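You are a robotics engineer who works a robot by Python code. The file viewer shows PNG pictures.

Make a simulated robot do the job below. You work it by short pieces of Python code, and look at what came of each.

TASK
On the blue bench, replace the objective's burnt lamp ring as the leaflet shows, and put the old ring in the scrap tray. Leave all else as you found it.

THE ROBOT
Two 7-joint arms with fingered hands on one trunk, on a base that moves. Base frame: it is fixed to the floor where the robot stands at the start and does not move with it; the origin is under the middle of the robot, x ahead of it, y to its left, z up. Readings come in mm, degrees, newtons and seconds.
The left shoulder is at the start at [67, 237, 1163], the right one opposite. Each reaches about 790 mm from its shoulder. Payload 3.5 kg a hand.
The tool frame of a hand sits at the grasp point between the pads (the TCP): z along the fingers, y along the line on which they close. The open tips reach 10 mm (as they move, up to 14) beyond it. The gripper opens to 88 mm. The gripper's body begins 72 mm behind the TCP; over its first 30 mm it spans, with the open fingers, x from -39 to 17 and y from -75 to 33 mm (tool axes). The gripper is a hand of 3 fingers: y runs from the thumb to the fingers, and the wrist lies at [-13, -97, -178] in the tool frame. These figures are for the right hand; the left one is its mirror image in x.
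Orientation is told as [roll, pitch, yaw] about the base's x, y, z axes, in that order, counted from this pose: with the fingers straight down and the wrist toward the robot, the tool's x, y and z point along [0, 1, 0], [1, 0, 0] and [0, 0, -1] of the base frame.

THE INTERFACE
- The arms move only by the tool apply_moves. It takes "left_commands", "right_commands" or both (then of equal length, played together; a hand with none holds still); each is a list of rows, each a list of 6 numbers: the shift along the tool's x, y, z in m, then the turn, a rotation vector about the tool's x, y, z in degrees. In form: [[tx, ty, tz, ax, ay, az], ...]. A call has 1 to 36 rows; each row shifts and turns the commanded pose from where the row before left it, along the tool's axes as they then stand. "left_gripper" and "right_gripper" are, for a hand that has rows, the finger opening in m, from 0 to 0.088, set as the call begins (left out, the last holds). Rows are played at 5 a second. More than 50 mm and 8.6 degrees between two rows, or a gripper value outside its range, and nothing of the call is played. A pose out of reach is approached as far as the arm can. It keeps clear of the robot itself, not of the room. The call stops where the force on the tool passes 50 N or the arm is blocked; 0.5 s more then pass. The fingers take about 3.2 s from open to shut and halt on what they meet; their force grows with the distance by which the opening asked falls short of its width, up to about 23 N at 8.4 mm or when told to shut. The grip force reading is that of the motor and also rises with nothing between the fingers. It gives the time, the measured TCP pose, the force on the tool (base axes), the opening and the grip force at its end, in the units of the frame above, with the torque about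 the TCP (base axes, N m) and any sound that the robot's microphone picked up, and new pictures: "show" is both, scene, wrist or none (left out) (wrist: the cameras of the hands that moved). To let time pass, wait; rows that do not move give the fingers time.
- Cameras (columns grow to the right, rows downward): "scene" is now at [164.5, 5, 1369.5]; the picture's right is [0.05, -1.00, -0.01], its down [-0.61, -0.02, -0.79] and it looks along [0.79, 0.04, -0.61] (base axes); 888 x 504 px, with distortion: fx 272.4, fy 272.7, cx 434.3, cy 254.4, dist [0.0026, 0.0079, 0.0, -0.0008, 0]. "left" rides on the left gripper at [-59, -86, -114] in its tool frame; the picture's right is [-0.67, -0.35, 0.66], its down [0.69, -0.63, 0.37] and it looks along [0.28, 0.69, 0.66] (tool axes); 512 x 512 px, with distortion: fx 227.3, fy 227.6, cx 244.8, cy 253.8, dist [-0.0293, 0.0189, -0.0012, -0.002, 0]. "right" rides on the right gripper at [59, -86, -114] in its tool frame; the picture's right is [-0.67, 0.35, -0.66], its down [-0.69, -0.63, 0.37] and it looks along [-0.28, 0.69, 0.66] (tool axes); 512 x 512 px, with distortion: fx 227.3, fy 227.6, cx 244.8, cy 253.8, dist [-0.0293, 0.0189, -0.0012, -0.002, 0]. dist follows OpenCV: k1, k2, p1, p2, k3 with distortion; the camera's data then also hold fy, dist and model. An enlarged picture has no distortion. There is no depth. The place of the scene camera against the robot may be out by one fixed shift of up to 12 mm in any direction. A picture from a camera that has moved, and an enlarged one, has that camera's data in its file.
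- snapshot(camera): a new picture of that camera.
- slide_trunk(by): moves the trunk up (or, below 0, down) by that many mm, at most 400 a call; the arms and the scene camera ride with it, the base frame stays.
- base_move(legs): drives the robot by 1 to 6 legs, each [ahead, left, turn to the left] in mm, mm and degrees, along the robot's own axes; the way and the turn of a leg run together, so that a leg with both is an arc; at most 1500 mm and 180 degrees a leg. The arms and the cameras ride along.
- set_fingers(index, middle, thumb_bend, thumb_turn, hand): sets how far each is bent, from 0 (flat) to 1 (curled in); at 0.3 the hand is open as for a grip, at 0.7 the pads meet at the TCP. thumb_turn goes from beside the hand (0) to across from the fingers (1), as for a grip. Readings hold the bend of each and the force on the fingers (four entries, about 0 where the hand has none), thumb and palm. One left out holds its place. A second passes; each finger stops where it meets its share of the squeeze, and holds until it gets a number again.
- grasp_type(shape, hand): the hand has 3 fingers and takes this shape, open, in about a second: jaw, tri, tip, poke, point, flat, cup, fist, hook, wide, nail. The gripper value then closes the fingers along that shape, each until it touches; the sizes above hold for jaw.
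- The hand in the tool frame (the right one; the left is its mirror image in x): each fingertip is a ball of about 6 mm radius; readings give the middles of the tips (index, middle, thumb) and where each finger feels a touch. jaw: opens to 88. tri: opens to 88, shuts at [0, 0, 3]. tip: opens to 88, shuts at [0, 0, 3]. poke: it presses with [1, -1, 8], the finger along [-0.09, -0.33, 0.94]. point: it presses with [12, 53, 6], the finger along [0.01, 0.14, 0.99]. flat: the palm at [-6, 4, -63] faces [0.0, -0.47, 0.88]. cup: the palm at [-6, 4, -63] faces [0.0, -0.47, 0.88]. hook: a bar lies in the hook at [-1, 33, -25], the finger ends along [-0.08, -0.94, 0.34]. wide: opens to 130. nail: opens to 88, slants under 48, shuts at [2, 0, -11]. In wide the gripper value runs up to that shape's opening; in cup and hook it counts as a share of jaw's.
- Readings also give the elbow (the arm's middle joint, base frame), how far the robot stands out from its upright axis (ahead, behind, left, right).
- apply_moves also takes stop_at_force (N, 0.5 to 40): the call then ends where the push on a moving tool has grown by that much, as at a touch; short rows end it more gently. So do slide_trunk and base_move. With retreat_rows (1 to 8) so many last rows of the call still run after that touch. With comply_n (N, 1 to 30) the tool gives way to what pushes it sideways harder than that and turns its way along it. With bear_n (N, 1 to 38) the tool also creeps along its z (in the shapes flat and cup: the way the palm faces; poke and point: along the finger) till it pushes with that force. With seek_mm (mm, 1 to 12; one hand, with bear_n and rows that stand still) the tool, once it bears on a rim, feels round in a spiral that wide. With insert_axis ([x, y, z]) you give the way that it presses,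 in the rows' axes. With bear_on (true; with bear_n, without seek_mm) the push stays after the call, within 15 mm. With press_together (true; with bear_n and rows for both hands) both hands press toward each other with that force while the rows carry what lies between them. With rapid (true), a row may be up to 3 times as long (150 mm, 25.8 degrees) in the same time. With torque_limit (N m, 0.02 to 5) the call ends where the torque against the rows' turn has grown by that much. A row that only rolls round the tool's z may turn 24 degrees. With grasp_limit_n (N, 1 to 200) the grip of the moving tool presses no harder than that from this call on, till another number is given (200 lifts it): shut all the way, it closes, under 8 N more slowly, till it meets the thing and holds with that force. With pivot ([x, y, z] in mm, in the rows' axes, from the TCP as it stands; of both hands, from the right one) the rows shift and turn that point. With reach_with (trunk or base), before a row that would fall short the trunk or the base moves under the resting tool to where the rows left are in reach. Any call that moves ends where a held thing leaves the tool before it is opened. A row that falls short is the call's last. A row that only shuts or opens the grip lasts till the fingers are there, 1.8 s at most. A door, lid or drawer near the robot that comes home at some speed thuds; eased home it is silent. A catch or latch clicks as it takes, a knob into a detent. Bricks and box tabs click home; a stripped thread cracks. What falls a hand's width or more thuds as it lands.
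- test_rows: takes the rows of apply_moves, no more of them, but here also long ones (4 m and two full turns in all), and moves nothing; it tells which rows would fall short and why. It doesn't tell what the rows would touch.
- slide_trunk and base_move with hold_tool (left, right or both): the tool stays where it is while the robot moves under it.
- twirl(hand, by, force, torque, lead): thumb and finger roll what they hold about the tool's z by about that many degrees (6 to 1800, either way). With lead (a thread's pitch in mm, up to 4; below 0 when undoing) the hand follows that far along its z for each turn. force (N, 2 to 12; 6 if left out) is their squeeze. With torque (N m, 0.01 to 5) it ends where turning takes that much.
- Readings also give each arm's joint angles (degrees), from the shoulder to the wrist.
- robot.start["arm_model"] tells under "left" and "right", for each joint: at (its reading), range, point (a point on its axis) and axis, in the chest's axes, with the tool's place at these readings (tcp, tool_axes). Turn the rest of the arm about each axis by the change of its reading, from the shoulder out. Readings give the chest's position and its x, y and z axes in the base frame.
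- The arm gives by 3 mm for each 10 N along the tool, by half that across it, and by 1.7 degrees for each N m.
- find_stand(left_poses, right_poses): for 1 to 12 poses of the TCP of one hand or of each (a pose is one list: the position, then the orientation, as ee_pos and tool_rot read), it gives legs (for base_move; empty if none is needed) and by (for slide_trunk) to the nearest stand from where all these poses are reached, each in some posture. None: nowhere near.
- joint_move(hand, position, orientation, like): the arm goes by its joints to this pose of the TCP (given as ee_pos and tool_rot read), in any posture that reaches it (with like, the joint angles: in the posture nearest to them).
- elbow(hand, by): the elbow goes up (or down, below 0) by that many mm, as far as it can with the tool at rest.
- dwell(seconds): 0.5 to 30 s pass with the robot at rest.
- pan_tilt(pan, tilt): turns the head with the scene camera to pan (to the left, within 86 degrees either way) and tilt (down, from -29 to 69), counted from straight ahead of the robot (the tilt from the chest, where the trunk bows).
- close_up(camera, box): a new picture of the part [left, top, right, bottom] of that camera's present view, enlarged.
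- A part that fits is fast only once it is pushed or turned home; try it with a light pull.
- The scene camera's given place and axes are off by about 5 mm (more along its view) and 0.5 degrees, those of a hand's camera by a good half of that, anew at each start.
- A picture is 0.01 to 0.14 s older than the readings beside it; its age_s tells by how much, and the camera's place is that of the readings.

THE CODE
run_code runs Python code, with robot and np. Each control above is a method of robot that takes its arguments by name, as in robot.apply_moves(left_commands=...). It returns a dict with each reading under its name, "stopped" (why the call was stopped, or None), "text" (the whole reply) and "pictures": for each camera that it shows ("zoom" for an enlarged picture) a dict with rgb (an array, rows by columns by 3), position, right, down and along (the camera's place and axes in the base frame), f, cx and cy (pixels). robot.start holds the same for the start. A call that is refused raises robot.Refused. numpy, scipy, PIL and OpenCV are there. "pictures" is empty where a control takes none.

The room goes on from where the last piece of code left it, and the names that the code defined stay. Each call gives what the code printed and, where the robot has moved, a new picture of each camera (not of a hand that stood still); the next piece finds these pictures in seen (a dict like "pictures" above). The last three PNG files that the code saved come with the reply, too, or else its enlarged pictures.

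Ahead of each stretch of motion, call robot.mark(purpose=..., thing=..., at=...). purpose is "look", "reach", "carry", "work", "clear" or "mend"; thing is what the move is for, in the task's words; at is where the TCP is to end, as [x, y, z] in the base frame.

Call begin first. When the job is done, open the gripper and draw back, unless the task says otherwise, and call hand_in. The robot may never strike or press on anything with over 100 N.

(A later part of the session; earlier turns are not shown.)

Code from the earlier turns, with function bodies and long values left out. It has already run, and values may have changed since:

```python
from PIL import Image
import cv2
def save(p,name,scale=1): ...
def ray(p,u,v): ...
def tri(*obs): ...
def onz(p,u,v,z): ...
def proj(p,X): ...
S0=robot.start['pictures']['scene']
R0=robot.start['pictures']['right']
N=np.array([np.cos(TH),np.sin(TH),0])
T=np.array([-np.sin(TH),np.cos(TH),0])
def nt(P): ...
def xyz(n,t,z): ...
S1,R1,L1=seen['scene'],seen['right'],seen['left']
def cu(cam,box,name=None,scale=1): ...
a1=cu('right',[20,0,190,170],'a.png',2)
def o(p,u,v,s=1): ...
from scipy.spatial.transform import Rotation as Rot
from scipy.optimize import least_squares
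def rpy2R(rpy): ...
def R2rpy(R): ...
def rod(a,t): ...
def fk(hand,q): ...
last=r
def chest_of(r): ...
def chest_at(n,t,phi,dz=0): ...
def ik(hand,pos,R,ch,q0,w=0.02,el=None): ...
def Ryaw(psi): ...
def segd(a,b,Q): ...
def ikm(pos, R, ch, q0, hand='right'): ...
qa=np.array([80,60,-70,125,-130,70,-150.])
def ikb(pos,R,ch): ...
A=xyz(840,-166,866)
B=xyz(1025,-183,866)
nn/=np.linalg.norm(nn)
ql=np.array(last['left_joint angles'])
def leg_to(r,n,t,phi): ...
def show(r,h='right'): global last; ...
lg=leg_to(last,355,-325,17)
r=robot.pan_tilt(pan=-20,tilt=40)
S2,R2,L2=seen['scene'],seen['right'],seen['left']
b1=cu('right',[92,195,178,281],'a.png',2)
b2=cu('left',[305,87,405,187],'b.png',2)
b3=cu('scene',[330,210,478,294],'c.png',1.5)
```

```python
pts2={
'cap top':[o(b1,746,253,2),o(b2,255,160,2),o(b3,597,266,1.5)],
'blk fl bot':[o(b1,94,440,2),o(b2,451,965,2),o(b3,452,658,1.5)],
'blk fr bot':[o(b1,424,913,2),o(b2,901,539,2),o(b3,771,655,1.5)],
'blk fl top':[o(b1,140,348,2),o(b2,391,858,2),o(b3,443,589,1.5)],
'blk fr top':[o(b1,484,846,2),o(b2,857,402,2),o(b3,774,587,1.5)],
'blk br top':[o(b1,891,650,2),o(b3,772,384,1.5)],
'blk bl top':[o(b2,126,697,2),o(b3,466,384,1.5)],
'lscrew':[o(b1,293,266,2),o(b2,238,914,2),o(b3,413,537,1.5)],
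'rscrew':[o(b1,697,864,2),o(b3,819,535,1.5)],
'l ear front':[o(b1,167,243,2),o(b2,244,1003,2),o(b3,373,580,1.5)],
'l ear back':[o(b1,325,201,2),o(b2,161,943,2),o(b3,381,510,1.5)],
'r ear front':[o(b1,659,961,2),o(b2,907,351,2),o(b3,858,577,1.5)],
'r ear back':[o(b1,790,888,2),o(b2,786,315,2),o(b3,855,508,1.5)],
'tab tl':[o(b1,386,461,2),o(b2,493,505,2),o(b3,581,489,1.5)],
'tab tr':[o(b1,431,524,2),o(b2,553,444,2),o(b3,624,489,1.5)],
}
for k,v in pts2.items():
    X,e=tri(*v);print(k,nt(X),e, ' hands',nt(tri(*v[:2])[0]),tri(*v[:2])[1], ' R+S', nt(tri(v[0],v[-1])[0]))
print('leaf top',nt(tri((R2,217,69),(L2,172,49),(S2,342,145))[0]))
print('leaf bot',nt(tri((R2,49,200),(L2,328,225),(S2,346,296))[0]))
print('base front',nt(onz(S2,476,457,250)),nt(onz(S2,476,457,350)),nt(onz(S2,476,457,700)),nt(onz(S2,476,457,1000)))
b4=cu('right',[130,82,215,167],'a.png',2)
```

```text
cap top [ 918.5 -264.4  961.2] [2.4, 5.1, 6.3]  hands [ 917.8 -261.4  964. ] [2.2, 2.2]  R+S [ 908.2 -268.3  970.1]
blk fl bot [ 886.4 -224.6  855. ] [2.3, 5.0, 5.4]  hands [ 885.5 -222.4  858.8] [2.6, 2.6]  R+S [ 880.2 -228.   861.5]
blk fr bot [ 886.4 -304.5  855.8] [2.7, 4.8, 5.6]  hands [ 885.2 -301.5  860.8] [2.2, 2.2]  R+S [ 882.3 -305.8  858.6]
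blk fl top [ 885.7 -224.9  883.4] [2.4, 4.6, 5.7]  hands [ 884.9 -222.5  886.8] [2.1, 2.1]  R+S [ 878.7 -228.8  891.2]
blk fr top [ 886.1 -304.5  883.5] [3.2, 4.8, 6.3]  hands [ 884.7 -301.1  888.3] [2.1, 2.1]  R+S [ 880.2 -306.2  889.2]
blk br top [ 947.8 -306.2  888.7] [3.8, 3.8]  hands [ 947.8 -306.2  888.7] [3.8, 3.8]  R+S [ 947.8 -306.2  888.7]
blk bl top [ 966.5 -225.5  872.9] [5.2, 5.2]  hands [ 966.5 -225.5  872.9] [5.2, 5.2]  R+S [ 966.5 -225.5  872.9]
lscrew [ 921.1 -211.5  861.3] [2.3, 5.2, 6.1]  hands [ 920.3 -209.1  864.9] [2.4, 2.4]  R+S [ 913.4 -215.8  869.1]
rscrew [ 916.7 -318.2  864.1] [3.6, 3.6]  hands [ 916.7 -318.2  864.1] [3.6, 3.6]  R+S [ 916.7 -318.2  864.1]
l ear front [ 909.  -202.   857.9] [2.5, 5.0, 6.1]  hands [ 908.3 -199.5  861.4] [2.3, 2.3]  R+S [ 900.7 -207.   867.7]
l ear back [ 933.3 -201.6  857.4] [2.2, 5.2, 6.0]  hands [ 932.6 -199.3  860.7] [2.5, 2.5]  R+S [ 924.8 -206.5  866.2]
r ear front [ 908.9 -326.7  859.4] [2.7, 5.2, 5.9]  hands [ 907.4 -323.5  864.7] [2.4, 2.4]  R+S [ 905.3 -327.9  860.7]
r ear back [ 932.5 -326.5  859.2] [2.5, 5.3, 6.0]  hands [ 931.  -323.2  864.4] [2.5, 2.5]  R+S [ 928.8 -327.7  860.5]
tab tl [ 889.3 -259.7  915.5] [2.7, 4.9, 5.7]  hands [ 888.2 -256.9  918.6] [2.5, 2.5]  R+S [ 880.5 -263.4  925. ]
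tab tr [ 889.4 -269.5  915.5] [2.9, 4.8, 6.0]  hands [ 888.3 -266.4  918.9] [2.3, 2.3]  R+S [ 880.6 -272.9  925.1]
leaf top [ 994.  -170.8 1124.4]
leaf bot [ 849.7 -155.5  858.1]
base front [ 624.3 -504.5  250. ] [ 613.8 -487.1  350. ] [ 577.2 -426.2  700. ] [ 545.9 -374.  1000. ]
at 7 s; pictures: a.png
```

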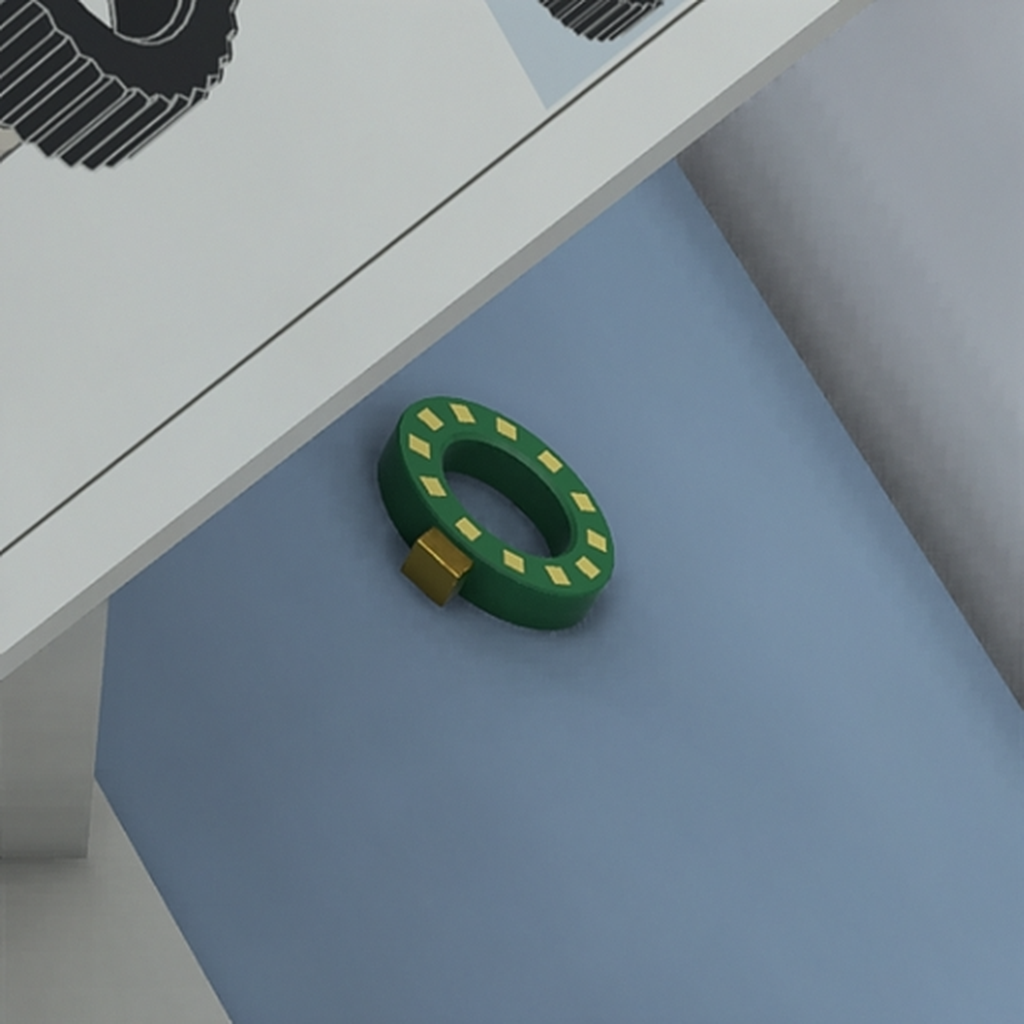

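```python
from scipy.spatial.transform import Slerp
from scipy.ndimage import gaussian_filter1d
def pose(r=None,h='right'):
    r=r or last; return np.array(r[h+'_ee_pos'],float),rpy2R(r[h+'_tool_rot'])
def path(wps,step=30,astep=6,blend=15,start=None,minrows=1):
    """wps: list of (pos,R). smooth rows from the present pose"""
    p0,R0=start or pose()
    Ps=[p0]+[np.array(w[0],float) for w in wps];Rs=[R0]+[w[1] for w in wps]
    L=[0]
    for i in range(len(wps)):
        ang=np.degrees(Rot.from_matrix(Rs[i].T@Rs[i+1]).magnitude())
        L.append(L[-1]+max(np.linalg.norm(Ps[i+1]-Ps[i]),ang*step/astep,1e-3))
    L=np.array(L);M=600;s=np.linspace(0,L[-1],M)
    P=np.stack([np.interp(s,L,np.array(Ps)[:,k]) for k in range(3)],1)
    V=(Slerp(L,Rot.from_matrix(np.array(Rs)))(np.clip(s,0,L[-1]))*Rot.from_matrix(R0).inv()).as_rotvec()
    X=np.hstack([P,V])
    if len(wps)>1 and blend>0:
        sg=min(blend/L[-1]*M,M/6);E=np.vstack([2*X[0]-X[:0:-1],X,2*X[-1]-X[-2::-1]])
        X=gaussian_filter1d(E,sg,axis=0)[M-1:2*M-1]
    n=max(minrows,int(np.ceil(L[-1]/step)))
    if n>=2:
        n+=1 if n<4 else 2
        w=np.ones(n)
        if n<6: w[0]=w[-1]=.5
        else: w[0]=w[-1]=.33;w[1]=w[-2]=.67
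    else: w=np.ones(1)
    u=np.cumsum(w)/w.sum()*L[-1]
    rows=[];pp,Rp=p0,R0;pts=[]
    for ui in u:
        x=np.array([np.interp(ui,s,X[:,k]) for k in range(6)]);R=Rot.from_rotvec(x[3:]).as_matrix()@R0
        rows.append([float(a) for a in list(Rp.T@(x[:3]-pp)/1000)+list(Rot.from_matrix(Rp.T@R).as_rotvec(degrees=True))]);pp,Rp=x[:3],R;pts.append((pp,Rp))
    path.pts=pts
    return rows
Z=[0.]*6
LOG=[]
def go(wps,grip=None,step=30,astep=6,blend=15,extra=0,start=None,minrows=1,**kw):
    rows=path(wps,step,astep,blend,start,minrows)+[Z]*extra
    if grip is not None: kw['right_gripper']=grip/1000
    r=robot.apply_moves(right_commands=rows,**kw);show(r);LOG.append(r);return r
def W(n,t,z,psi): return (xyz(n,t,z),Ryaw(psi))
wp=[W(905,-285,1050,36),W(919,-263,990,40)]
print(robot.test_rows(right_commands=path(wp+[W(919,-263,915,40)]))['text'])
robot.mark(purpose='reach',thing='red cap',at=list(xyz(919,-263,960)))
r=go(wp,grip=56)
c1=cu('right',[95,215,295,415],'a.png',2)
c3=cu('scene',[330,195,478,279],'c.png',1.5)
c2=cu('left',[275,45,405,175],'b.png',2)
```

```text
every row is in reach
right fingertips at the last pose, as now bent (base frame): [[978.0, 42.0, 915.0], [990.0, 35.0, 914.0], [926.0, -42.0, 916.0]]
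t 10.2 stop None | nt [ 915.9 -261.5  992.5] rp [0.  0.1] psi 39.8 | F [0.3, 0.7, -0.8] M [-0.02, 0.03, 0.02] | w 57.8 g 0.1 ff [0.1, 0.0, 0.0, 0.0, 0.1, 0.0]
   tips [[5.0, 34.8, 3.9], [-8.8, 33.6, 3.0], [-0.1, -35.4, 2.5]] q [87.1, 57.7, -72.4, 105.2, -135.7, 72.3, -148.8] elb [ 781.2 -616.4 1184.9]
    right joints allow a turn about the tool's z of : [160.0, -20.0]
at 10 s; pictures: scene, right, a.png, c.png, b.png
```

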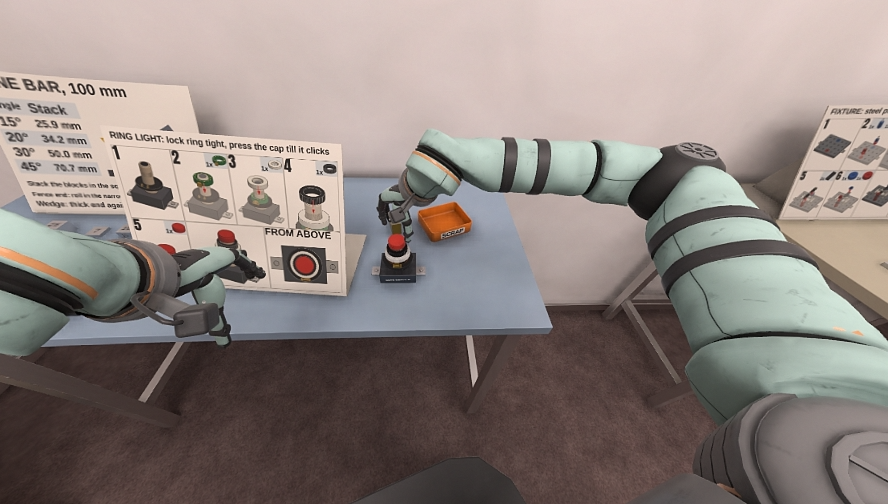

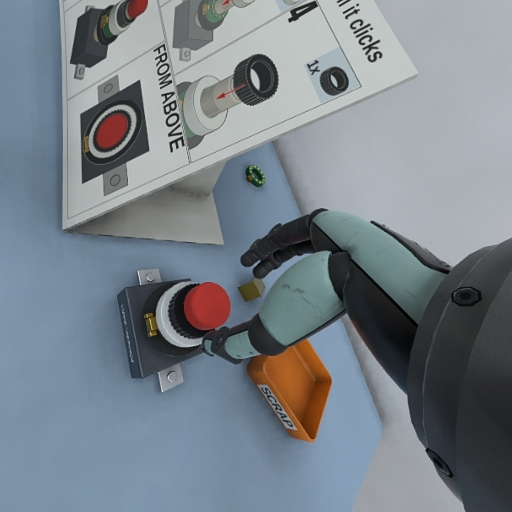

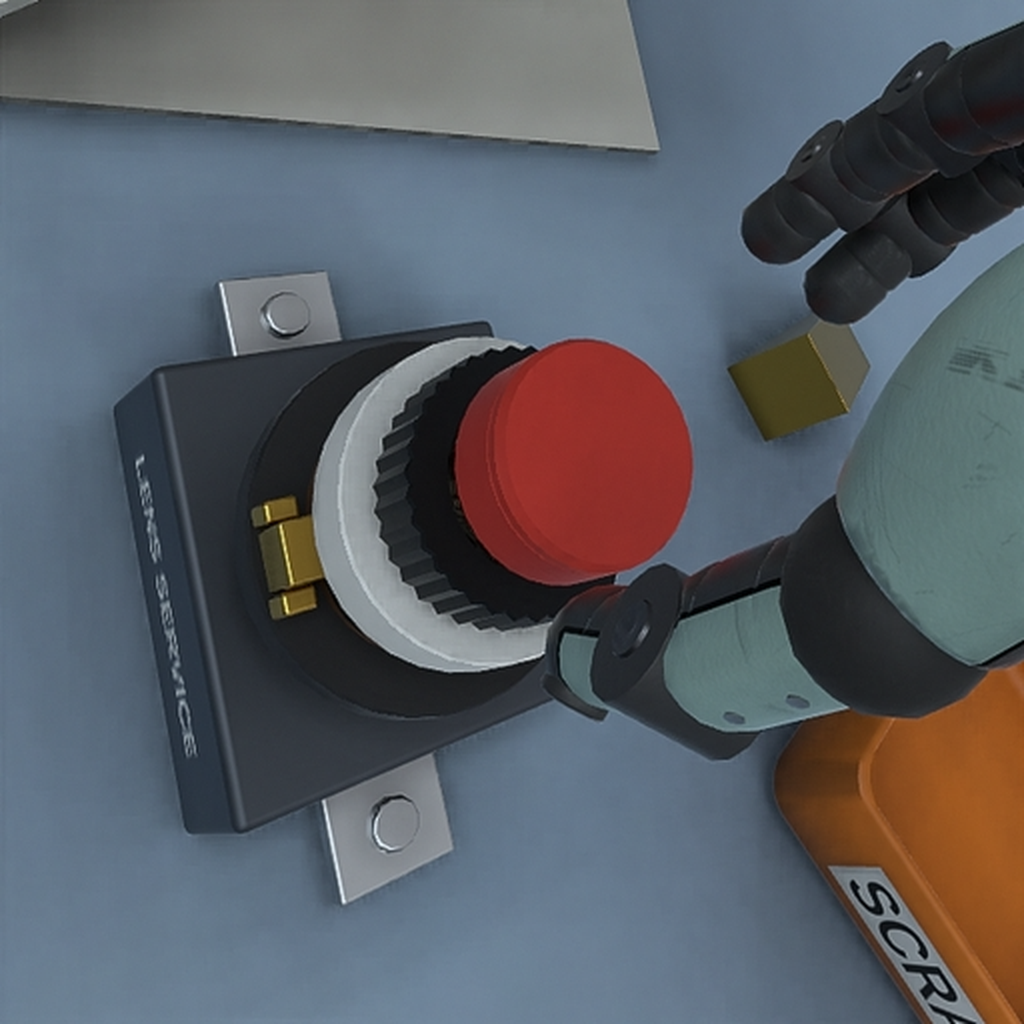

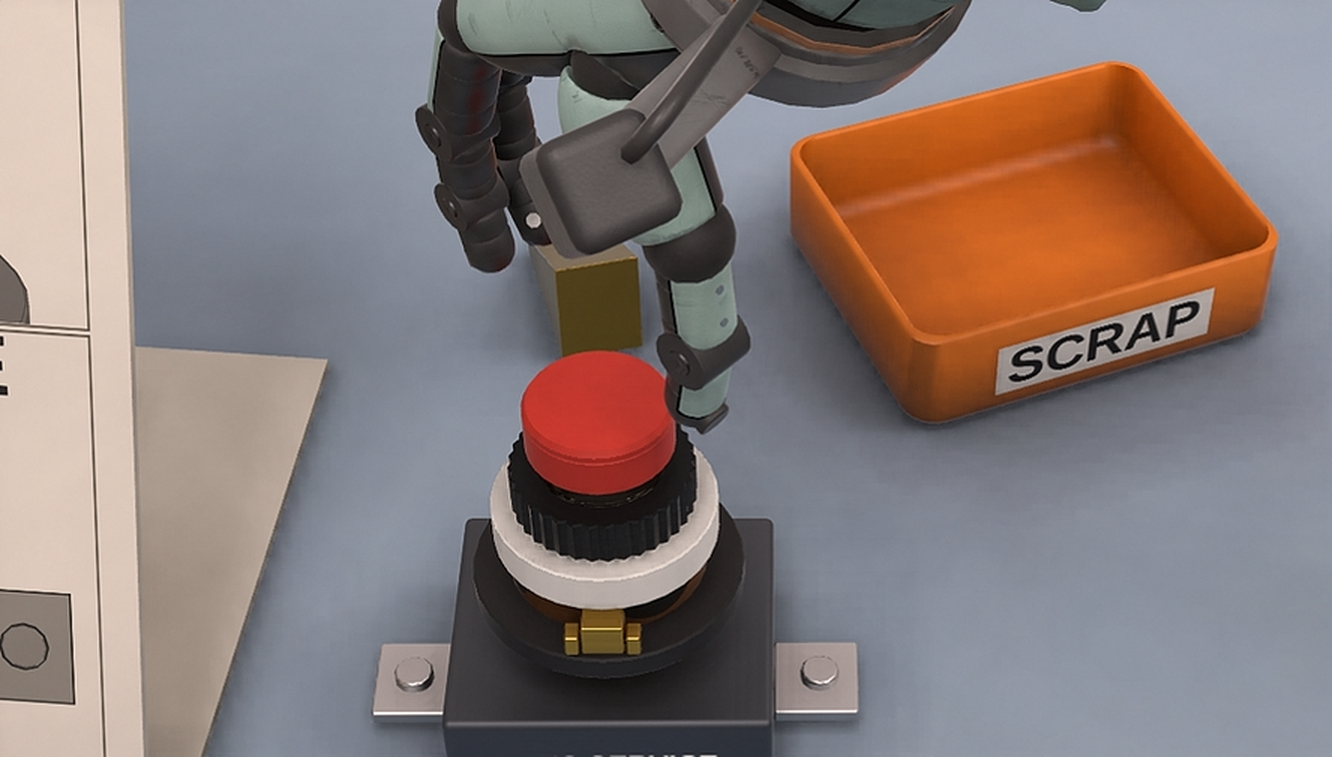

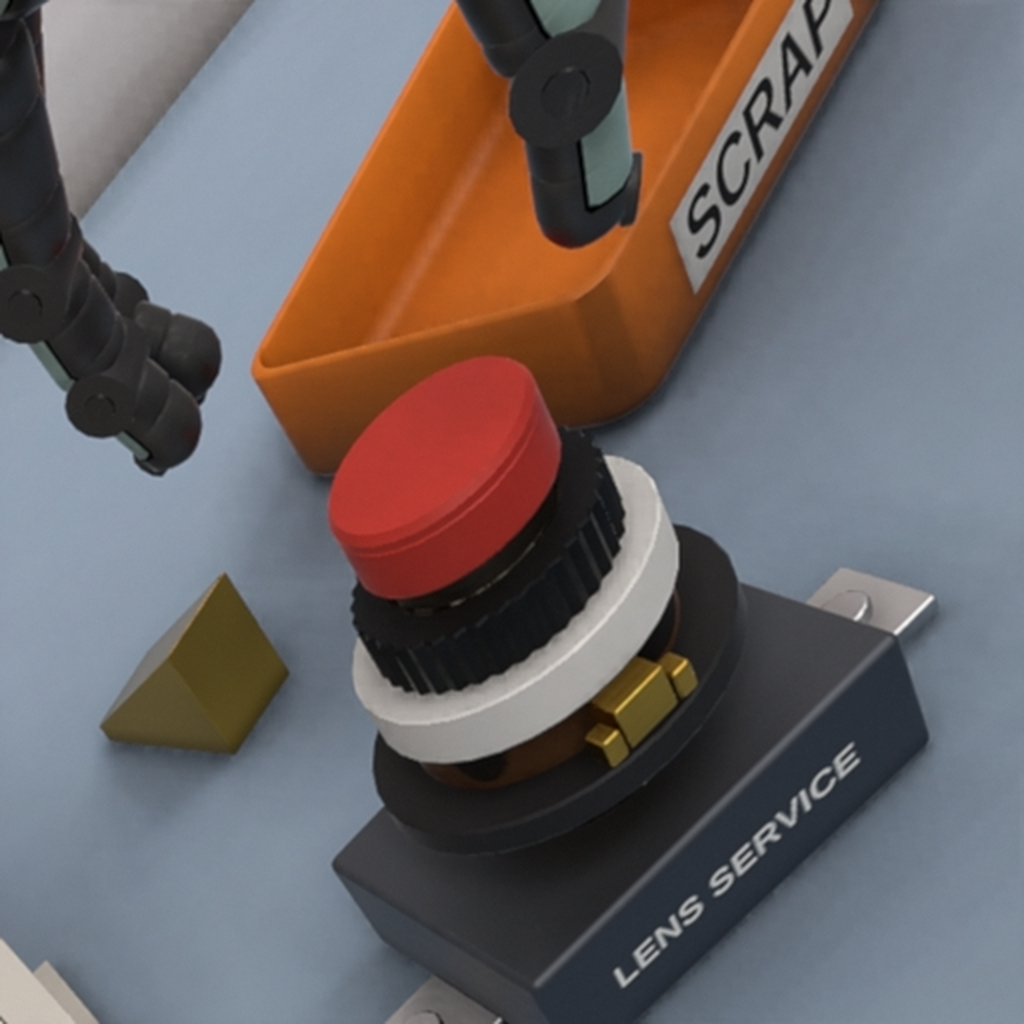

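```python
st3=last
print(last['text'])
for b in (b2,c2,b3,c3): print(b['position'],b['along'],b['right'])
def corr(p,e):
    """camera with an error e (cam-frame shift mm, rotvec deg) applied"""
    M=np.array([p['right'],p['down'],p['along']]).T;U,_,Vt=np.linalg.svd(M);M=U@Vt
    M2=M@Rot.from_rotvec(e[3:],degrees=True).as_matrix()
    q=dict(p);q['position']=np.array(p['position'])+M@e[:3];q['right'],q['down'],q['along']=M2.T;return q
obs={k:list(v) for k,v in pts2.items()}
for k,(u,v) in {'cap top':(598,455),'blk fl bot':(113,409),'blk fr bot':(186,834),'blk fl top':(156,367),'blk fr top':(241,833),'blk bl top':(490,320),'lscrew':(289,312),'rscrew':(397,821),'l ear front':(221,280),'l ear back':(328,270),'r ear front':(346,903),'r ear back':(453,849),'tab tl':(277,523),'tab tr':(291,586)}.items(): obs[k].append(o(c1,u,v,2))
obs['wedge tr']=[o(c1,851,411,2),o(c2,224,573,2),o(c3,637,257,1.5)]
obs['wedge tl']=[o(c1,809,336,2),o(c2,170,653,2),o(c3,554,269,1.5)]
obs['wedge br']=[o(c1,767,441,2),o(c2,290,673,2),o(c3,641,346,1.5)]
obs['foot']=[o(c1,659,150,2),o(c2,46,963,2),o(c3,327,360,1.5),(R2,159.5,186)]
obs['ring']=[o(b4,506,494,2),(seen['right'],256.3,173.8)]
R3=seen['right']
tipobs=[(c1,0,774,231,2),(c1,1,838,291,2),(c2,0,163,429,2),(c2,1,185,357,2),(c2,2,577,206,2),(c3,0,491,249,1.5),(c3,2,693,401,1.5)]
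camof={id(b1):(0,0),id(b4):(0,0),id(R2):(0,0),id(c1):(0,1),id(R3):(0,1),id(b2):(1,None),id(c2):(1,None),id(b3):(2,None),id(c3):(2,None)}
def same(p,ref):
    q=dict(p)
    for k in ('position','right','down','along'): q[k]=ref[k]
    return q
names=list(obs);X0=np.array([tri(*obs[k])[0] for k in names])
pT,RT=pose(st3);tips=pT+(RT@np.array(st3['right_fingertips']).T).T
def camx(p,x):
    c,j=camof[id(p)]
    if c==1:p=same(p,b2)
    if c==2:p=same(p,b3)
    e=x[6*c:6*c+6].copy()
    if j==0: e=e+x[18:24]
    return corr(p,e)
def res(x):
    X=x[24:].reshape(-1,3);out=[];cache={}
    def cx(p):
        if id(p) not in cache: cache[id(p)]=camx(p,x)
        return cache[id(p)]
    for k,Xk in zip(names,X):
        for p,u,v in obs[k]: out+=list((proj(cx(p),Xk)[0]-[u,v])/1.0)
    for p,i,u,v,s in tipobs: out+=list((proj(cx(p),tips[i])[0]-o(p,u,v,s)[1:])/2.5)
    out+=list(x[:24]/np.array([2,2,2.5,.25,.25,.25]*2+[7,7,7,.4,.4,.4]+[.8,.8,.8,.15,.15,.15]))
    return np.array(out)
s=least_squares(res,np.r_[np.zeros(24),X0.ravel()])
print(s.x[:24].reshape(4,6).round(2),np.sqrt(np.mean(s.fun**2)),s.fun[-38:-24].round(1))
PT={k:X for k,X in zip(names,s.x[24:].reshape(-1,3))}
for k in names: print(k,nt(PT[k]))
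EX=s.x[:24].copy()
```

```text
clock: 10.2
left_ee_pos: [703.1, 116.6, 1048.1]
left_tool_rot: [0.2, 0.0, 17.7]
left_force: [0.4, -0.5, 0.7]
left_wrist_torque: [0.0, 0.0, 0.0]
left_gripper_width: 87.7
left_grasp_force: 0.0
left_shape: jaw
left_bend: [0.3, 0.3, 0.3, 0.97]
left_finger forces: [0.0, 0.0, 0.0, 0.0, 0.0, 0.1]
left_fingertips: [[-4.9, 49.0, 2.3], [8.9, 50.6, 2.8], [-0.2, -50.4, 1.1]]
left_joint angles: [73.5, 63.4, -44.2, 138.3, 101.5, -112.8, 106.8]
left_elbow: [432.3, 311.5, 1154.8]
right_ee_pos: [952.5, -0.6, 992.5]
right_tool_rot: [0.0, 0.1, 55.7]
right_force: [0.3, 0.7, -0.8]
right_wrist_torque: [-0.02, 0.03, 0.02]
right_gripper_width: 57.8
right_grasp_force: 0.1
right_shape: jaw
right_bend: [0.44, 0.44, 0.44, 0.99]
right_finger forces: [0.1, 0.0, 0.0, 0.0, 0.1, 0.0]
right_fingertips: [[5.0, 34.8, 3.9], [-8.8, 33.6, 3.0], [-0.1, -35.4, 2.5]]
right_joint angles: [87.1, 57.7, -72.4, 105.2, -135.7, 72.3, -148.8]
right_elbow: [920.2, -378.8, 1184.9]
right joints allow a turn about the tool's z of: [160.0, -20.0]
trunk travel left (down, up): [-235.0, 220.0]
robot x, y, heading: [434.0, -212.1, 33.2]
stands out: [615.0, 251.0, 513.0, 467.0]
chest position: [442.4, -209.1, 1157.4]
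chest axes: [[0.8297, 0.5424, -0.1317], [-0.5472, 0.837, -0.0001], [0.1102, 0.0721, 0.9913]]
head pan, tilt: [-20.0, 40.1]
[ 640.6   32.9 1161.7] [ 0.573   0.4852 -0.6606] [-0.1302 -0.7419 -0.6579]
[ 640.4   33.1 1161.7] [ 0.5731  0.4851 -0.6606] [-0.1301 -0.742  -0.6578]
[ 575.2 -161.1 1353.2] [ 0.6692  0.1256 -0.7324] [ 0.2313 -0.9719  0.0446]
[ 575.6 -160.5 1353.1] [ 0.669   0.1252 -0.7327] [ 0.2312 -0.9719  0.045 ]
[[ 0.19 -1.17 -1.48  0.13 -0.32 -0.11]
 [ 2.21  0.34 -1.41 -0.2   0.2   0.2 ]
 [-9.43  1.88 -3.87  0.44  0.05 -0.39]
 [ 0.13  0.33 -0.43  0.    0.01  0.02]] 0.7044709254879056 [ 0.7 -1.2 -0.1 -0.7  0.6  1.9  1.   2.1  2.4 -1.7 -1.1 -1.2  0.8 -1.5]
cap top [ 913.1 -260.9  965. ]
blk fl bot [ 880.1 -221.9  861.3]
blk fr bot [ 880.3 -300.5  862.4]
blk fl top [ 879.8 -222.   889. ]
blk fr top [ 880.4 -300.4  889.3]
blk br top [ 948.5 -300.1  889. ]
blk bl top [ 948.5 -221.2  888.5]
lscrew [ 914.6 -208.8  867.3]
rscrew [ 915.2 -312.6  867.3]
l ear front [ 902.8 -199.3  864. ]
l ear back [ 926.7 -199.   863.3]
r ear front [ 903.2 -322.4  865.5]
r ear back [ 926.1 -322.2  865.5]
tab tl [ 883.5 -256.2  920.4]
tab tr [ 883.7 -265.8  920.4]
wedge tr [1046.3 -261.   894.8]
wedge tl [1036.9 -238.7  897.4]
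wedge br [1045.2 -261.1  861.3]
foot [1035.8 -170.5  862.7]
ring [1179.4  -12.4  865.3]
at 10 s; pictures: none, as the robot has not moved
```

```python
def CR_(p): return corr(p,EX[0:6])
def CL_(p): return corr(same(p,LREF),EX[6:12])
def CS_(p): return corr(same(p,SREF),EX[12:18])
LREF,SREF=b2,b3
def circ(c,r,ax=(0,0,1),n=120,a0=0,a1=360):
    ax=np.array(ax,float);ax/=np.linalg.norm(ax);u=N-ax*(N@ax);u/=np.linalg.norm(u);v=np.cross(ax,u)
    a=np.radians(np.linspace(a0,a1,n));return np.array(c)+r*(np.outer(np.cos(a),u)+np.outer(np.sin(a),v))
def overlay(p,curves,name,scale=2,gamma=1):
    im=np.asarray(p['rgb']).astype(np.uint8)
    if gamma!=1: im=(255*(im/255.)**gamma).astype(np.uint8)
    im=cv2.resize(im,None,fx=scale,fy=scale,interpolation=cv2.INTER_CUBIC)
    cols=[(0,255,0),(255,255,0),(0,255,255),(255,0,255),(60,60,255),(255,128,0)]
    for i,Cv in enumerate(curves):
        for u,v in proj(p,Cv): cv2.circle(im,(int(((u+.5)*scale-.5)*16),int(((v+.5)*scale-.5)*16)),16,cols[i%6],-1,cv2.LINE_AA,4)
    Image.fromarray(im).save(name)
def rz(p,u,v,s,c,r):
    """heights at which the pixel's ray meets a vertical cylinder"""
    oo,d=ray(*o(p,u,v,s));e=oo[:2]-c[:2];a=d[:2]@d[:2];b=2*e@d[:2];cc=e@e-r*r;D=b*b-4*a*cc
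    if D<0: return None
    return [round(oo[2]+d[2]*(-b+sg*np.sqrt(D))/2/a,1) for sg in (-1,1)]
def tang(p,u,v,s,c):
    oo,d=ray(*o(p,u,v,s));e=c[:2]-oo[:2];k=e@d[:2]/(d[:2]@d[:2]);q=oo+k*d
    return round(float(np.cross(np.r_[d[:2]/np.linalg.norm(d[:2]),0],np.r_[q[:2]-c[:2],0])[2]),1),round(q[2],1)
AX=xyz(913.7,-260.9,0);Lc=CL_(b2)
print('cap',tang(Lc,141,303,2,AX),tang(Lc,402,101,2,AX))
print('lock',tang(Lc,168,422,2,AX),tang(Lc,490,196,2,AX))
print('diff',tang(Lc,173,509,2,AX),tang(Lc,558,241,2,AX))
print('flange',tang(Lc,195,628,2,AX),tang(Lc,651,330,2,AX))
print('lamp',tang(Lc,243,572,2,AX),tang(Lc,572,355,2,AX))
print('cap bottom',rz(Lc,325,308,2,AX,17.5),'cap top',rz(Lc,295,221,2,AX,17.5))
print('lock top',rz(Lc,365,355,2,AX,21.5),'bot',rz(Lc,395,420,2,AX,21.5))
print('diff top',rz(Lc,420,445,2,AX,26.8),'bot',rz(Lc,447,495,2,AX,26.8))
print('lamp bot',rz(Lc,400,581,2,AX,24),'flange top',rz(Lc,400,640,2,AX,32.5))
def ring_set(c,L): return [circ(np.r_[c[:2],z],r) for r,z in L]
LL=[(17.5,964),(17.5,951),(22,944),(22,932),(26.8,932),(26.8,922),(24,912),(32.5,912)]
overlay(Lc,ring_set(AX,LL),'a.png',2,.6);overlay(CR_(c1),ring_set(AX,LL),'b.png',2,.6)
```

```text
cap (18.5, np.float64(958.7)) (-17.0, np.float64(958.9))
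lock (22.9, np.float64(941.2)) (-21.6, np.float64(940.0))
diff (27.9, np.float64(929.2)) (-26.4, np.float64(928.5))
flange (33.6, np.float64(909.8)) (-32.3, np.float64(908.4))
lamp (24.4, np.float64(912.1)) (-23.1, np.float64(911.1))
cap bottom [np.float64(952.4), np.float64(927.6)] cap top [np.float64(965.3), np.float64(942.1)]
lock top [np.float64(945.8), np.float64(914.0)] bot [np.float64(934.5), np.float64(901.1)]
diff top [np.float64(932.9), np.float64(890.4)] bot [np.float64(923.4), np.float64(879.1)]
lamp bot [np.float64(912.2), np.float64(872.9)] flange top [np.float64(910.0), np.float64(855.6)]
at 10 s; pictures: a.png, b.png
```

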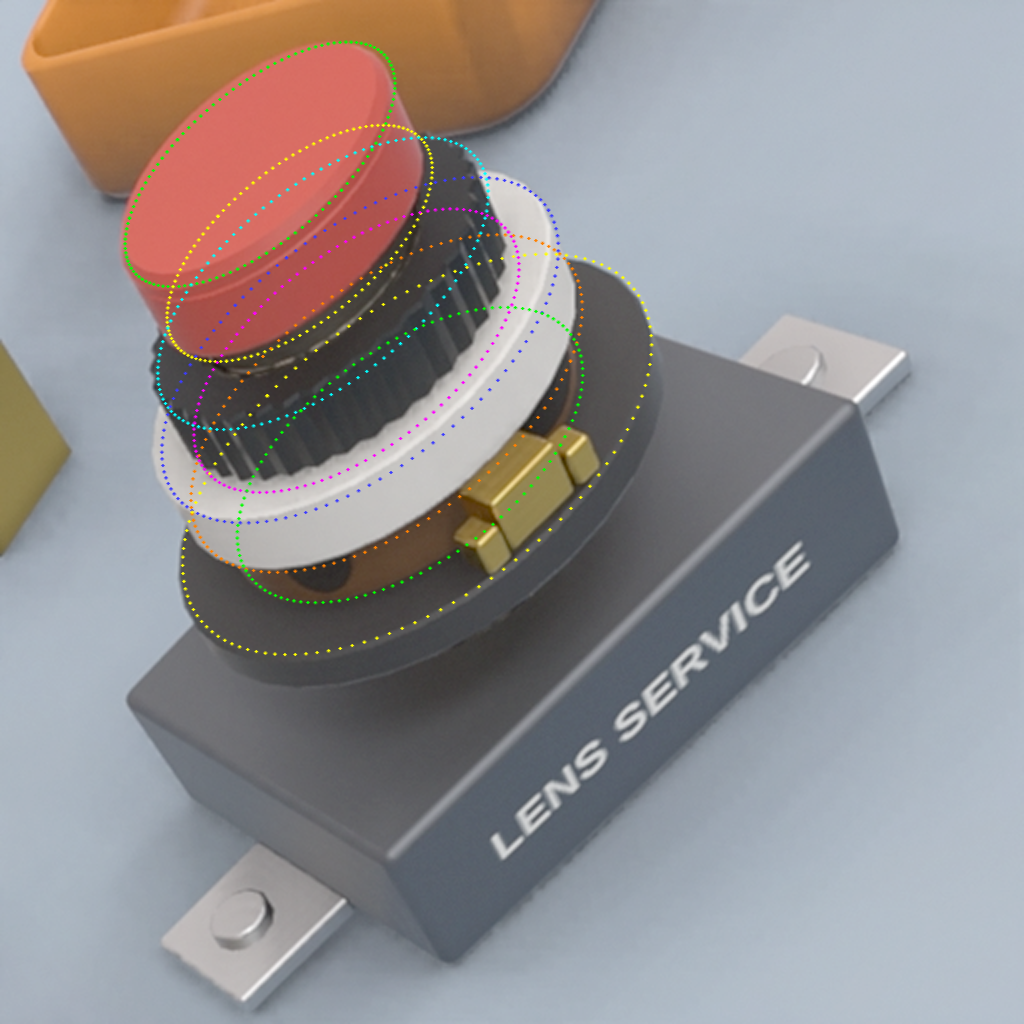

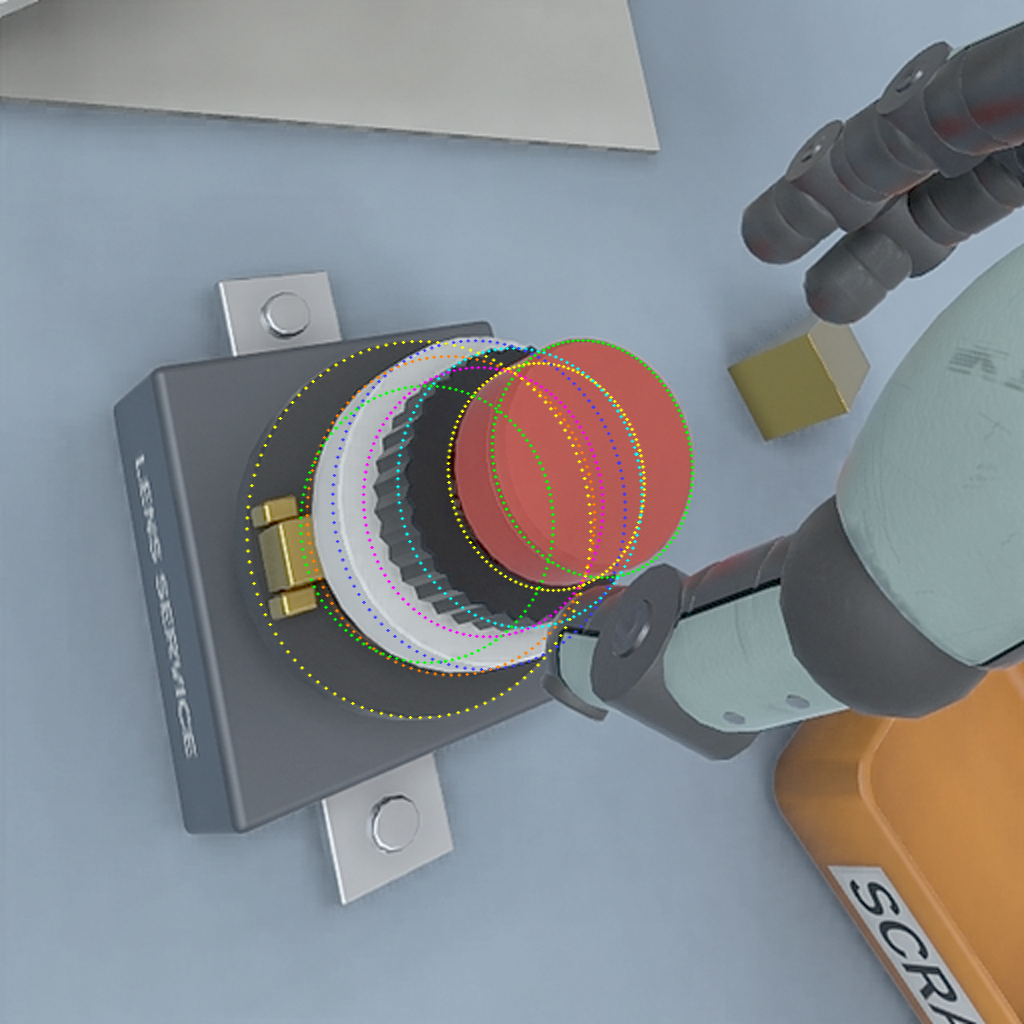

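```python
AX=xyz(914.3,-260.6,0)
def at(c,z,psi,off=(-1.5,-0.7)):
    R=Ryaw(psi);return (np.r_[c[:2],z]-R@np.r_[off,0],R)
robot.mark(purpose='reach',thing='red cap',at=list(at(AX,961.5,40)[0]))
r=go([at(AX,961.5,40)],grip=46,step=15)
```

```text
t 11.5 stop None | nt [ 916.5 -259.2  963.3] rp [0.1 0.1] psi 40.3 | F [-0.1, -0.8, 0.3] M [0.0, 0.02, 0.03] | w 45.2 g 0.0 ff [0.1, 0.1, 0.1, 0.1, 0.0, 0.0]
   tips [[4.6, 29.5, 2.7], [-9.2, 28.5, 2.6], [0.5, -28.3, 2.1]] q [84.3, 56.2, -73.7, 104.3, -138.3, 69.5, -147.2] elb [ 782.4 -612.5 1170. ]
    right joints allow a turn about the tool's z of : [160.0, -20.0]
at 11 s; pictures: scene, right
```

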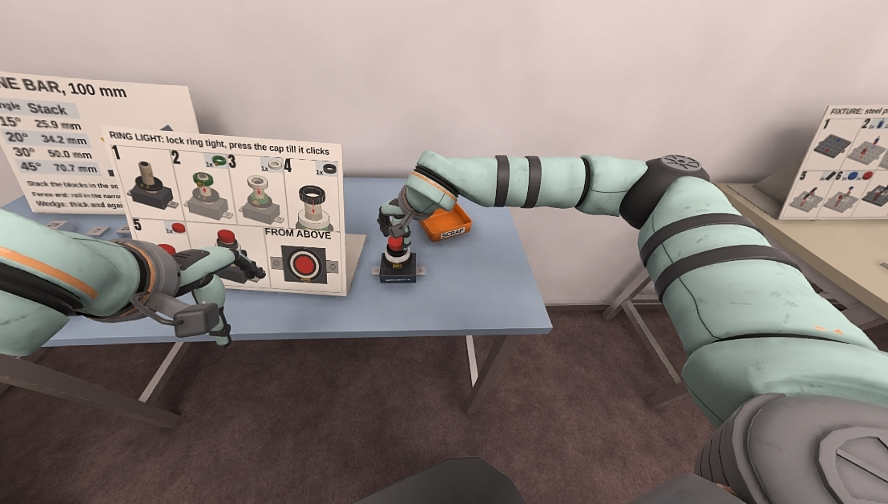

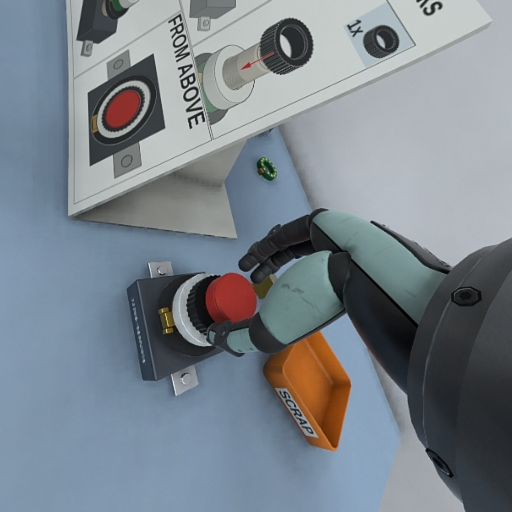

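```python
UP=np.array([0,0,1.])
def rect(p,c,u,v,hu,hv,ppm=6,gray=True):
    a=np.arange(-hu*ppm,hu*ppm+1)/ppm;b=np.arange(-hv*ppm,hv*ppm+1)/ppm
    G=np.array(c)+a[None,:,None]*u+b[:,None,None]*v
    uv=proj(p,G.reshape(-1,3)).reshape(len(b),len(a),2).astype(np.float32)
    im=np.asarray(p['rgb']).astype(np.float32)
    if gray: im=im.mean(2)
    return cv2.remap(im,uv[...,0],uv[...,1],cv2.INTER_CUBIC)
REFP=CR_(c1)
PATCH=[(PT[k],N,T,5,5) for k in ('l ear front','l ear back','r ear front','r ear back','blk fl top','blk fr top','blk bl top')]+[(PT[k],N,T,6,6) for k in ('lscrew','rscrew')]+[(xyz(880,t,875),T,UP,10,5) for t in (-245,-277)]+[(PT['foot'],N,T,10,10)]
def match(p,ref=None,S=8,ppm=6):
    out=[]
    for c,u,v,hu,hv in PATCH:
        t=rect(ref or REFP,c,u,v,hu,hv,ppm);im=rect(p,c,u,v,hu+S,hv+S,ppm)
        m=cv2.matchTemplate(im,t,cv2.TM_CCOEFF_NORMED);_,mx,_,(i,j)=cv2.minMaxLoc(m)
        if mx<.85 or min(i,j)<1 or max(i,j)>m.shape[0]-2: continue
        di=.5*(m[j,i-1]-m[j,i+1])/(m[j,i-1]-2*m[j,i]+m[j,i+1]);dj=.5*(m[j-1,i]-m[j+1,i])/(m[j-1,i]-2*m[j,i]+m[j+1,i])
        out.append((c,proj(p,c+u*((i+di)/ppm-S)+v*((j+dj)/ppm-S))[0]))
    return out
def locate(p,r=None,verbose=True):
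    """true camera and tool pose from the fixture"""
    pc=CR_(p);ms=match(pc);X=np.array([m[0] for m in ms]);U=np.array([m[1] for m in ms])
    s=least_squares(lambda e:np.r_[(proj(corr(pc,e),X)-U).ravel()/.4,e/np.array([2,2,2,.15,.15,.15])],np.zeros(6),loss='soft_l1')
    q=corr(pc,s.x);Ma=np.array([pc[k] for k in ('right','down','along')]).T;Mb=np.array([q[k] for k in ('right','down','along')]).T
    D=Mb@Ma.T;p0,R0=pose(r);pt=q['position']+D@(p0-pc['position']);Rt=D@R0
    if verbose: print('vis',nt(pt),'rpy',(R2rpy(Rt)-[0,0,15.9]).round(2),'minus reading',nt(pt-p0),'n',len(ms),'rms',round(float(np.sqrt(np.mean((s.fun[:-6]*.4)**2))),2))
    locate.e=s.x
    return q,pt,Rt
d1=cu('right',[105,205,305,405],'a.png',2);q,pv,Rv=locate(d1)
print('axis in tool',(Rv.T@(np.r_[AX[:2],958.5]-pv)).round(1))
d2=cu('left',[285,55,405,175],'b.png',2)
```

```text
vis [ 914.3 -260.8  962.9] rpy [ 0.1   0.23 40.24] minus reading [-2.1 -1.6 -0.4] n 11 rms 0.2
axis in tool [0.2 0.1 4.4]
at 11 s; pictures: a.png, b.png
```

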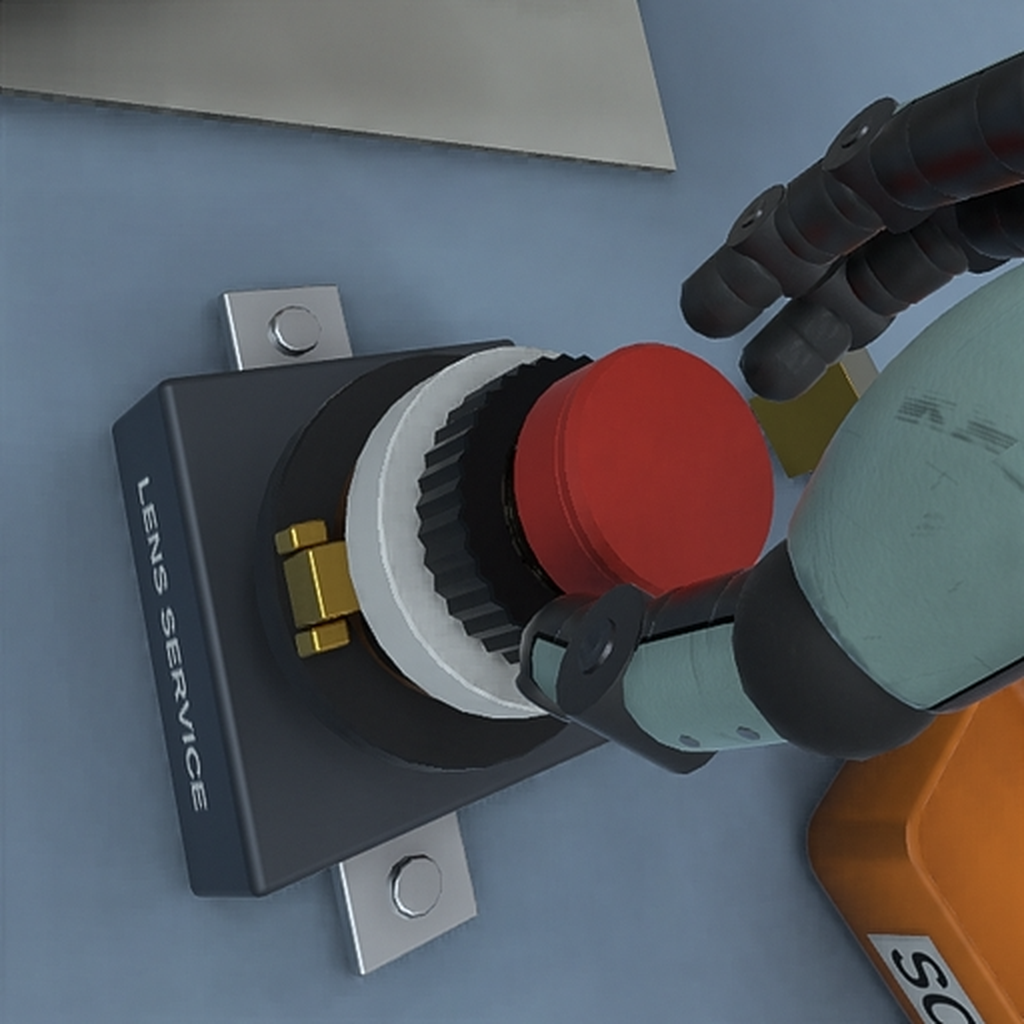

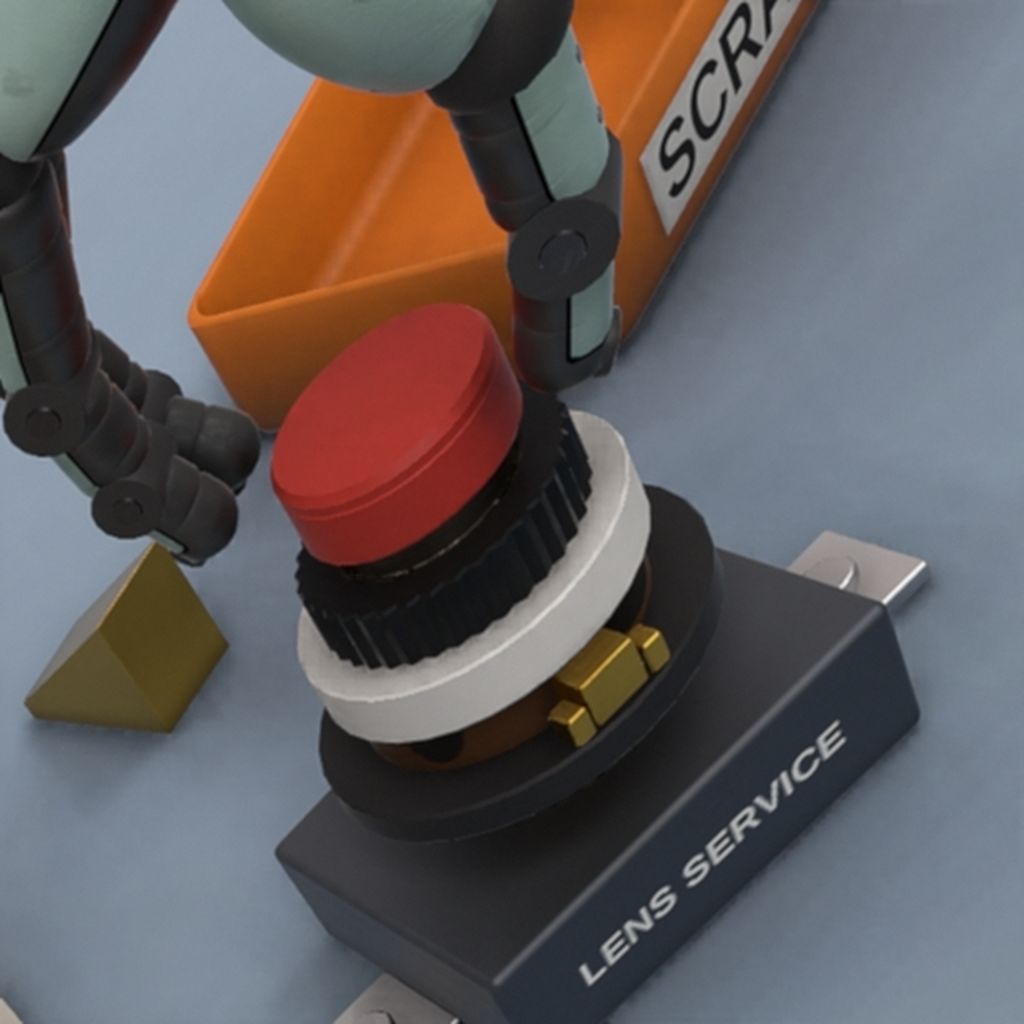

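```python
r=go([at(AX,960.3,40.2,(-1.8,0.5))],grip=0,start=(pv,Rv),extra=4,grasp_limit_n=18)
def look(name='a.png',box=(105,205,305,405)):
    global q,pv,Rv,dd
    dd=cu('right',box,name,2);q,pv,Rv=locate(dd);return dd
d1=look();print('axis in tool',(Rv.T@(np.r_[AX[:2],958.5]-pv)).round(1))
d2=cu('left',[285,55,405,175],'b.png',2)
```

```text
t 12.9 stop None | nt [ 915.2 -258.2  957.7] rp [ 0.  -0.6] psi 40.2 | F [0.1, 0.1, 0.3] M [0.0, 0.03, 0.0] | w 27.2 g 18.2 ff [10.1, 5.0, 0.1, 0.0, 15.7, 0.0]
   tips [[4.8, 18.9, 3.3], [-9.5, 17.7, 2.0], [-0.1, -21.1, 2.0]] q [83.5, 56.2, -73.7, 105.0, -139.8, 68.9, -145.9] elb [ 785.9 -612.7 1164.8]
    left_mean force : [-0.01, 0.1, -0.14]
    right_mean force : [0.14, -0.02, -0.03]
    right_touch : [[5.1, 15.8, 2.6], [-7.9, 14.5, 2.8], [-0.8, -18.4, 2.8]]
    right joints allow a turn about the tool's z of : [170.0, -20.0]
vis [ 915.4 -259.4  958.2] rpy [ 1.000e-02 -5.300e-01  4.019e+01] minus reading [ 0.2 -1.2  0.5] n 11 rms 0.29
axis in tool [-0.2 -1.6 -0.3]
at 13 s; pictures: scene, right, a.png, b.png
```

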